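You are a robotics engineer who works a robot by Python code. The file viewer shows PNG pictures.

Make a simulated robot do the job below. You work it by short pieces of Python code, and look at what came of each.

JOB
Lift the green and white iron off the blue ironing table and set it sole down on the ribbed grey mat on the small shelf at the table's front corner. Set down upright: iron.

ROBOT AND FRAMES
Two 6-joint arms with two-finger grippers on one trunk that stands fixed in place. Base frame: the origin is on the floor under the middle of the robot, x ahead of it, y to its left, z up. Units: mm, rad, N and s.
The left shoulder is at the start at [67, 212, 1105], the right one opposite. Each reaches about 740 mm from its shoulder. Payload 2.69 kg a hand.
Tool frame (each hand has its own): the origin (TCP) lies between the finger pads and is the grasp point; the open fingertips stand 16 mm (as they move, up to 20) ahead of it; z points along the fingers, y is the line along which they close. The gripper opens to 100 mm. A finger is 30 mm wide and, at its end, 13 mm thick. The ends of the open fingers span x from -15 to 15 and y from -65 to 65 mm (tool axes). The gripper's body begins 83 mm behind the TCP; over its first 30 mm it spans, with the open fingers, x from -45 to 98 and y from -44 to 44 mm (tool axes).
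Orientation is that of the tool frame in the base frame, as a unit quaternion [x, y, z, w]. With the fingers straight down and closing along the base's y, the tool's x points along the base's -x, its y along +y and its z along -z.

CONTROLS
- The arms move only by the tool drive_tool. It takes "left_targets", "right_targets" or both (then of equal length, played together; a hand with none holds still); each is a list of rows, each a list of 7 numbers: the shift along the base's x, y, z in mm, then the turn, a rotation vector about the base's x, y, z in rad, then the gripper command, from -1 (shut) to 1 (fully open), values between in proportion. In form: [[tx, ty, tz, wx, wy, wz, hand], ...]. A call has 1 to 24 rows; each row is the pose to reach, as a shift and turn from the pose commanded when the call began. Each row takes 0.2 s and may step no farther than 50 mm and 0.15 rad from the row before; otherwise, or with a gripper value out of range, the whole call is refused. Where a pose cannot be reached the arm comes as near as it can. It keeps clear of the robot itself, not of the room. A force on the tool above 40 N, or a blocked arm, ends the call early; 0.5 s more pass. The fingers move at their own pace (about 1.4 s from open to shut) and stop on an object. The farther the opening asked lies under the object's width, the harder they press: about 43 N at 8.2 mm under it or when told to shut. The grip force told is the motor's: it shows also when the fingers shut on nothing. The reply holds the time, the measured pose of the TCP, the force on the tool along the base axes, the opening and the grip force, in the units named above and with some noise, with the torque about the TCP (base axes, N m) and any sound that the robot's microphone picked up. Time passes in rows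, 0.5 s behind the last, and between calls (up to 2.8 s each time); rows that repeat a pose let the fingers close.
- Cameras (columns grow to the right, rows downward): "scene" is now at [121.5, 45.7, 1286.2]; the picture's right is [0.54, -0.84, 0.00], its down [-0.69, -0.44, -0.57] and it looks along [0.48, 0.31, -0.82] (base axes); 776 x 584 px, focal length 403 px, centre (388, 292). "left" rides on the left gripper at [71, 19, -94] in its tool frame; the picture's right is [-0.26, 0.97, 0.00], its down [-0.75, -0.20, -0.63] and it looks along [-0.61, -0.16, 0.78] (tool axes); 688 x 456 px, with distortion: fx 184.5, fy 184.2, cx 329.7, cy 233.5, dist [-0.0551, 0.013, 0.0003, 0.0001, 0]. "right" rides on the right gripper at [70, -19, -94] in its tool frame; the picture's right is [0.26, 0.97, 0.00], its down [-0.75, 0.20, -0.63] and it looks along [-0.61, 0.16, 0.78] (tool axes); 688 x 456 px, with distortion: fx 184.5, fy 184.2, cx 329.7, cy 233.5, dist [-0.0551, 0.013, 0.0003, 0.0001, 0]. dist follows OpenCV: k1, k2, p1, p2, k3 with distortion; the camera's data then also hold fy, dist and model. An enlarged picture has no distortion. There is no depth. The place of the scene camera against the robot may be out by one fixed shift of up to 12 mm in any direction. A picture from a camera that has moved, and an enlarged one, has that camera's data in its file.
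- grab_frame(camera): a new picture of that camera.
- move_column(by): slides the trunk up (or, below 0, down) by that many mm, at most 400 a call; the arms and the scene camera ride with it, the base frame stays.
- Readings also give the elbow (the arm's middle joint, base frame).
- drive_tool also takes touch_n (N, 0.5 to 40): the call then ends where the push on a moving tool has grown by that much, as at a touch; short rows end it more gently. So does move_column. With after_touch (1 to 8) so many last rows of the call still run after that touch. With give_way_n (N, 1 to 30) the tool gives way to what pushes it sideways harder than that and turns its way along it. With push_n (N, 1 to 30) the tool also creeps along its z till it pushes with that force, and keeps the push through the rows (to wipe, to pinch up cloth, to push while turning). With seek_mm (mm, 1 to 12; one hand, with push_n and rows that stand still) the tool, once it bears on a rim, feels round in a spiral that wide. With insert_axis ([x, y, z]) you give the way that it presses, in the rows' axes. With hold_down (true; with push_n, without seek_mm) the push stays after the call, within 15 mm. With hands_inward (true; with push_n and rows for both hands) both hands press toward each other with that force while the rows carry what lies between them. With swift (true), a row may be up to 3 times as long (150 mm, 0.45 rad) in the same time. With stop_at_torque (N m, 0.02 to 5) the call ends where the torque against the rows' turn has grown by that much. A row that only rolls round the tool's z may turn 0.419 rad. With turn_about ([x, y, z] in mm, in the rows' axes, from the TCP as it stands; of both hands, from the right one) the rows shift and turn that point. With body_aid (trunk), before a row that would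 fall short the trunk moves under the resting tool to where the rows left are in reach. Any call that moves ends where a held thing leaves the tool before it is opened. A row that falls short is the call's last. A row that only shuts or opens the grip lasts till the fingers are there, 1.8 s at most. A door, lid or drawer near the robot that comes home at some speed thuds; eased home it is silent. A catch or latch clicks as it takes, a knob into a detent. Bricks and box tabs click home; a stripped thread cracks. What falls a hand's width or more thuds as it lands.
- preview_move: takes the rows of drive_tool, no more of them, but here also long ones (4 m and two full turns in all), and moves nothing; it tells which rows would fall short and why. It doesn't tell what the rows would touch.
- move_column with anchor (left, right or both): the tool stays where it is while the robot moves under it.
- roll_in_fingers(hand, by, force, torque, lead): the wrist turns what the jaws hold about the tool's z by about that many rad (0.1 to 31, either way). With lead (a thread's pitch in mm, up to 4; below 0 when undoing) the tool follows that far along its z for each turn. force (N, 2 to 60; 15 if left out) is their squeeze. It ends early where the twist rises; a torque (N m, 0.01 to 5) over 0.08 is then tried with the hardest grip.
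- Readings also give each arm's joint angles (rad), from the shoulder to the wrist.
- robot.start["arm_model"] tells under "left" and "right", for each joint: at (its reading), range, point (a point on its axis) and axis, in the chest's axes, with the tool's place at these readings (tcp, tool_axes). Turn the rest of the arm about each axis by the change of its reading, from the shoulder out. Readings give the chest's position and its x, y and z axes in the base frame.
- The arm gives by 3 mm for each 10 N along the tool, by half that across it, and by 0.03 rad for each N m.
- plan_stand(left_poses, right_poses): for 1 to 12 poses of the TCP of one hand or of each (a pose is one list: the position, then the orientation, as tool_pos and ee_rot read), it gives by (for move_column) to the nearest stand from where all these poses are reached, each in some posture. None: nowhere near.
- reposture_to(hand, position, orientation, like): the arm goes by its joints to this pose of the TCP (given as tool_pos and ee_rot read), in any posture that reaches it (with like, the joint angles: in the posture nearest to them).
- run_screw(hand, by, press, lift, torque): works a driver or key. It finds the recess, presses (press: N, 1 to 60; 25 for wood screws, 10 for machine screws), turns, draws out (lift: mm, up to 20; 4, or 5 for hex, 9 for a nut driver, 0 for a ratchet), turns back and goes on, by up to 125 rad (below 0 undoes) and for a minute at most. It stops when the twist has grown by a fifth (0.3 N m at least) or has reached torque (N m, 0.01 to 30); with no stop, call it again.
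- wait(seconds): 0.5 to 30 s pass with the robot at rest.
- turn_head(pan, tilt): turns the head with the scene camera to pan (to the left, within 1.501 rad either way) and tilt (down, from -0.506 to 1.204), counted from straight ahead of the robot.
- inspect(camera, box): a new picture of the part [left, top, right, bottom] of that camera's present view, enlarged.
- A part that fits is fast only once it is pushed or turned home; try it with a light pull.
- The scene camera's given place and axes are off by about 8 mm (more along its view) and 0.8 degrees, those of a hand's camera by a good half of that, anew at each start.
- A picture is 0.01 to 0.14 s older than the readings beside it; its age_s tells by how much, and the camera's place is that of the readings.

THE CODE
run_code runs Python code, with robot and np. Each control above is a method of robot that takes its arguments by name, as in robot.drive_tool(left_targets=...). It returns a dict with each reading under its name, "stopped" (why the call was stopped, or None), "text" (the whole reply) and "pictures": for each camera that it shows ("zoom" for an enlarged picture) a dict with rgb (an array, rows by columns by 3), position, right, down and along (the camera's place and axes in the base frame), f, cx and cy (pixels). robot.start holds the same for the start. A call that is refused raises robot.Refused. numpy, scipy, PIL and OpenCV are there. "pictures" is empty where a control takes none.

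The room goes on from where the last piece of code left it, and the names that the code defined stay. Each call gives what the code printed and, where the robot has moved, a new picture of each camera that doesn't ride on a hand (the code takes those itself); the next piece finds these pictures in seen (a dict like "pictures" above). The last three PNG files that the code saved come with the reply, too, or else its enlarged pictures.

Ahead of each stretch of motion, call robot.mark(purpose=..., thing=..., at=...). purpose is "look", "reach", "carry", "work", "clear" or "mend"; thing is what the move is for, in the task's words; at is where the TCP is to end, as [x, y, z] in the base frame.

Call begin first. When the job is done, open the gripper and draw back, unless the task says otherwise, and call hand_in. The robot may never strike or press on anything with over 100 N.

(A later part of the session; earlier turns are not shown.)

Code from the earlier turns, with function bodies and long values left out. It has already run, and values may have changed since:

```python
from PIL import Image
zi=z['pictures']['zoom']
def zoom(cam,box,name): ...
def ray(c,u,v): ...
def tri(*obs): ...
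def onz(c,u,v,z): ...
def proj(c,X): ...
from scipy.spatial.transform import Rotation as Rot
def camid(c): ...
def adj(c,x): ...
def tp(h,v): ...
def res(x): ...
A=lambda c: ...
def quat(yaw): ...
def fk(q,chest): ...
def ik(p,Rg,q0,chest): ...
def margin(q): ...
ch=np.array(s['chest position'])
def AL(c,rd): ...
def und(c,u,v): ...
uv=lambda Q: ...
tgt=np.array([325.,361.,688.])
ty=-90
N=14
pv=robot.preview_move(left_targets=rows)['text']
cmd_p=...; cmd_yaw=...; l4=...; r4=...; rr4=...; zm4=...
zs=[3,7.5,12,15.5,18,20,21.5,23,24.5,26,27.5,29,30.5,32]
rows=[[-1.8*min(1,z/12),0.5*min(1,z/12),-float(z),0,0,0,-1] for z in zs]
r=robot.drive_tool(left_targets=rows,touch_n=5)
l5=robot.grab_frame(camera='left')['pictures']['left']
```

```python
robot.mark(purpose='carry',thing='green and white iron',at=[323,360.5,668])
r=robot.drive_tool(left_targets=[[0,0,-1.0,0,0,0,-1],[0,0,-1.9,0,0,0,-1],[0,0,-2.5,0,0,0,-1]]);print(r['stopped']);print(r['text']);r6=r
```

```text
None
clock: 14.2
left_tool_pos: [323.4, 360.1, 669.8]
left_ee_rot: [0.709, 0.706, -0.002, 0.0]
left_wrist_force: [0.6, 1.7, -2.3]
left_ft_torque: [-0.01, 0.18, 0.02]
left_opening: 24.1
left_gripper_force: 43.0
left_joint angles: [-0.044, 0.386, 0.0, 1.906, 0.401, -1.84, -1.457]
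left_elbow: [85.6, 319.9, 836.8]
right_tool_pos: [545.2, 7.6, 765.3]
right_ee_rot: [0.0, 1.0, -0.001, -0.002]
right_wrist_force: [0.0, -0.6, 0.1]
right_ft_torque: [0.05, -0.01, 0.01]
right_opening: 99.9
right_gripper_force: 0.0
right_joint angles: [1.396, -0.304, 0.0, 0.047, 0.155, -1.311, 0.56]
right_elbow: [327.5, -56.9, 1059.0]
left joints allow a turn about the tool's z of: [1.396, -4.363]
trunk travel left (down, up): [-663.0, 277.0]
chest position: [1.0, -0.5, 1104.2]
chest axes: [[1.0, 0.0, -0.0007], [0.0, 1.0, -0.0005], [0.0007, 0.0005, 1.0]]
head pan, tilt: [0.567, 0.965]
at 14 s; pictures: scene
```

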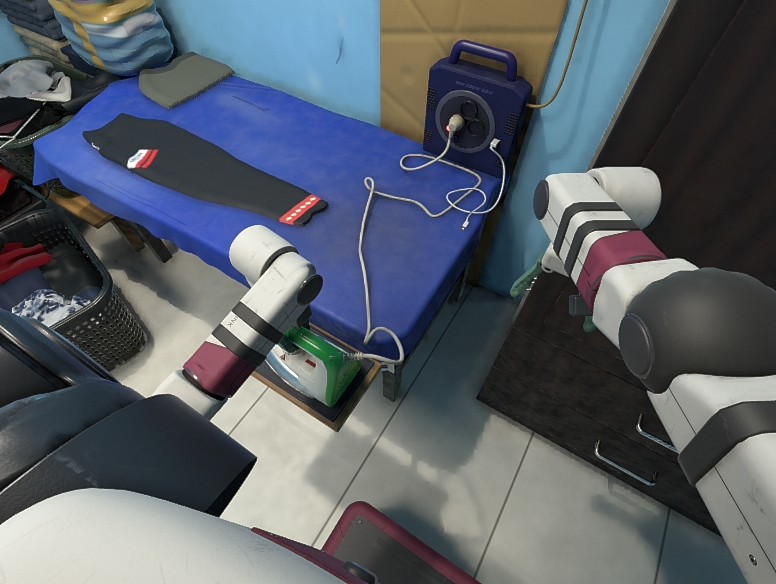

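```python
pc=np.array(r6['left_tool_pos']);q=np.array(r6['left_joint angles']);Rc=Rot.from_quat(quat(-90))
path=[(0,0,0,0),(0,0,8,0),(0,0,26,0),(0,1,50,-0.02),(0,7,78,-0.07),(-1,20,106,-0.11),(-3,38,130,-0.13),(-5,56,148,-0.14),(-6,67,158,-0.14),(-6,70,161,-0.14)]
rows=[]
for x,y,z,p_ in path:
    q,e=ik(pc+[x,y,z],(Rot.from_rotvec([0,p_,0])*Rc).as_matrix(),q,ch);print(q,round(e,1))
    rows.append([float(x),float(y),float(z),0.,float(p_),0.,1.])
pv=robot.preview_move(left_targets=rows)['text'];print(pv)
if 'every row is in reach' in pv:
    robot.mark(purpose='clear',thing='green and white iron',at=(pc+path[-1][:3]).tolist())
    r=robot.drive_tool(left_targets=rows);print(r['stopped']);print(r['text']);r7=r
    l7=robot.grab_frame(camera='left')['pictures']['left']
    zl7=zoom('left',[220,130,460,330],'zl7.png')
    zr7=zoom('right',[480,0,688,160],'zr7.png')
    zm7=zoom('scene',[205,270,425,435],'zm7.png')
```

```text
[-0.04  0.38  0.    1.91  0.4  -1.84 -1.46] 0.0
[-0.04  0.4   0.    1.94  0.42 -1.87 -1.44] 0.0
[-0.04  0.43  0.    2.    0.46 -1.93 -1.39] 0.0
[-0.04  0.49  0.    2.1   0.54 -1.97 -1.32] 0.0
[-0.07  0.61  0.    2.21  0.66 -1.95 -1.21] 0.0
[-0.11  0.81  0.    2.29  0.84 -1.85 -1.08] 0.0
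[-0.18  1.07  0.    2.33  1.01 -1.67 -0.97] 0.0
[-0.26  1.31  0.    2.32  1.14 -1.44 -0.92] 0.0
[-0.33  1.47  0.    2.3   1.21 -1.28 -0.91] 0.0
[-0.35  1.52  0.    2.29  1.24 -1.23 -0.91] 0.0
every row is in reach
None
clock: 19.1
left_tool_pos: [316.8, 431.9, 827.7]
left_ee_rot: [0.706, 0.705, 0.05, 0.049]
left_wrist_force: [-1.2, 0.2, 1.2]
left_ft_torque: [0.0, 0.01, -0.01]
left_opening: 99.4
left_gripper_force: 0.1
left_joint angles: [-0.344, 1.491, 0.0, 2.293, 1.216, -1.255, -0.916]
left_elbow: [51.2, 502.1, 1083.7]
right_tool_pos: [546.7, 9.3, 763.9]
right_ee_rot: [0.0, 1.0, -0.001, -0.002]
right_wrist_force: [0.2, -0.7, -0.7]
right_ft_torque: [-0.01, 0.01, 0.01]
right_opening: 99.9
right_gripper_force: 0.0
right_joint angles: [1.396, -0.304, 0.0, 0.049, 0.155, -1.311, 0.56]
right_elbow: [327.5, -56.9, 1059.0]
left joints allow a turn about the tool's z of: [2.094, -3.84]
trunk travel left (down, up): [-663.0, 277.0]
chest position: [0.2, 0.4, 1105.5]
chest axes: [[1.0, -0.0001, -0.0001], [0.0001, 1.0, -0.0002], [0.0001, 0.0002, 1.0]]
head pan, tilt: [0.567, 0.965]
zl7.png (452, 688, 3) {'position': array([322.2, 501.2, 924.2]), 'right': array([ 0.96, -0.26,  0.13]), 'down': array([-0.29, -0.75,  0.59]), 'along': array([-0.05, -0.61, -0.79]), 'f': 400.7, 'cx': 320.0, 'cy': 234.3, 'age_s': 0.056}
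zr7.png (452, 688, 3) {'position': array([475.5, -10.7, 859.5]), 'right': array([-0.26,  0.97, -0.  ]), 'down': array([0.75, 0.2 , 0.63]), 'along': array([ 0.61,  0.16, -0.78]), 'f': 481.4, 'cx': -325.0, 'cy': 647.0, 'age_s': 0.039}
zm7.png (584, 776, 3) {'position': array([ 121.5,   45.7, 1286.2]), 'right': array([ 0.54, -0.84,  0.  ]), 'down': array([-0.69, -0.44, -0.57]), 'along': array([ 0.48,  0.31, -0.82]), 'f': 1420.5, 'cx': 645.5, 'cy': 78.6, 'age_s': 0.029}
at 19 s; pictures: scene, zl7.png, zr7.png, zm7.png
```

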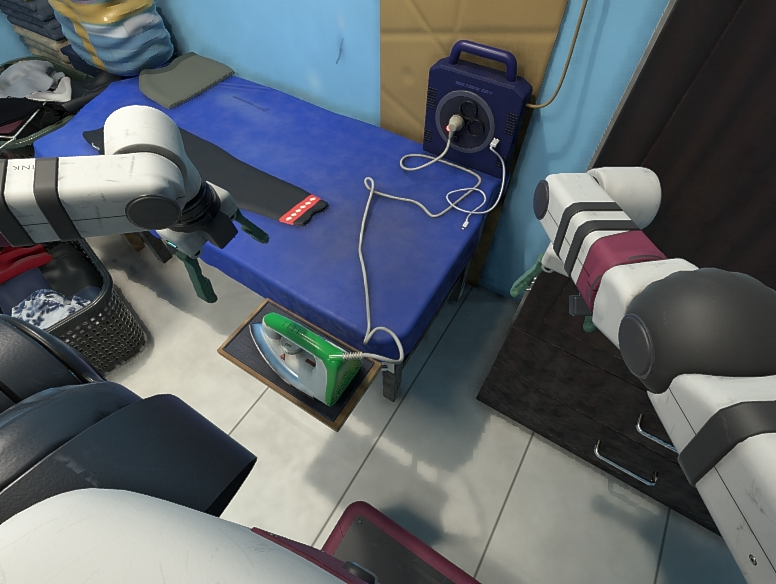

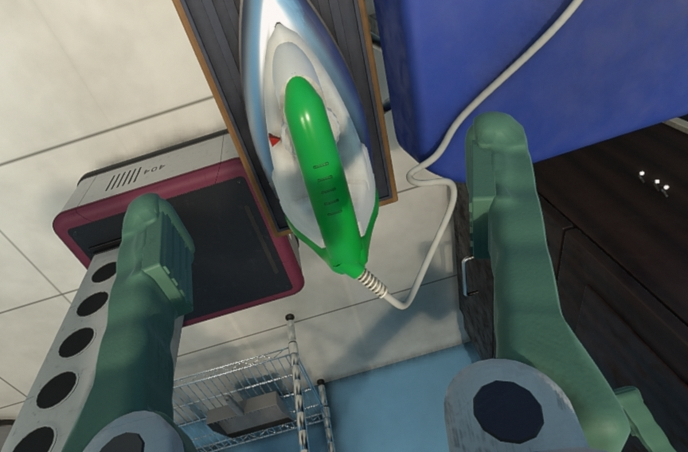

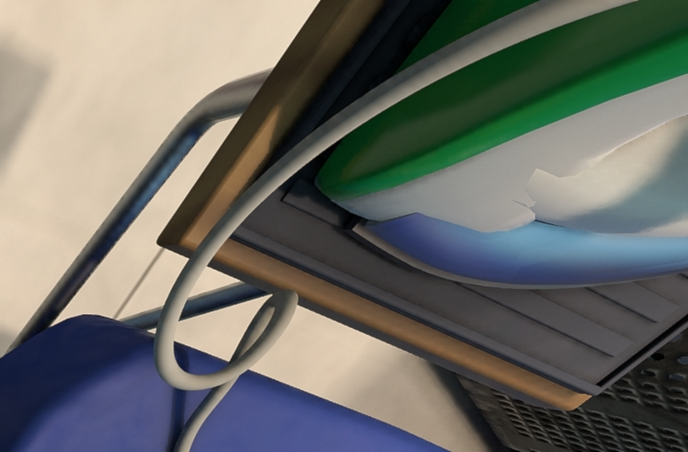

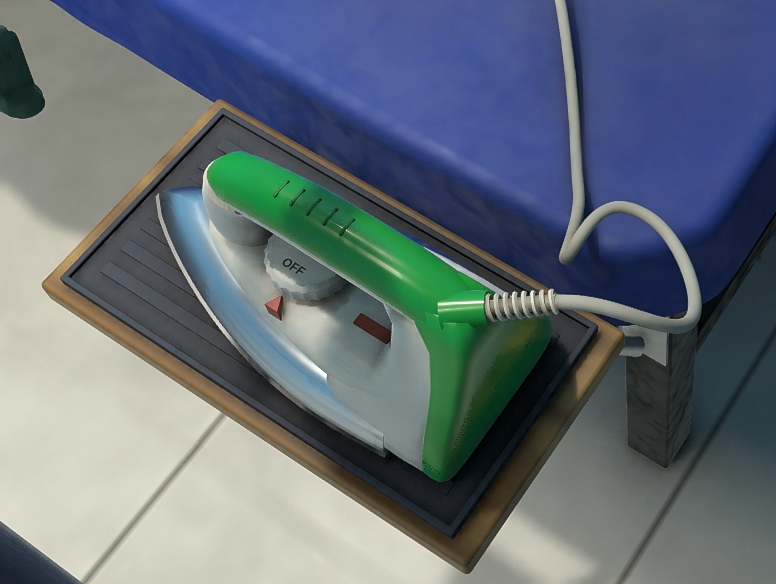

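Request:
hand_in()

```text
Handed in.
```

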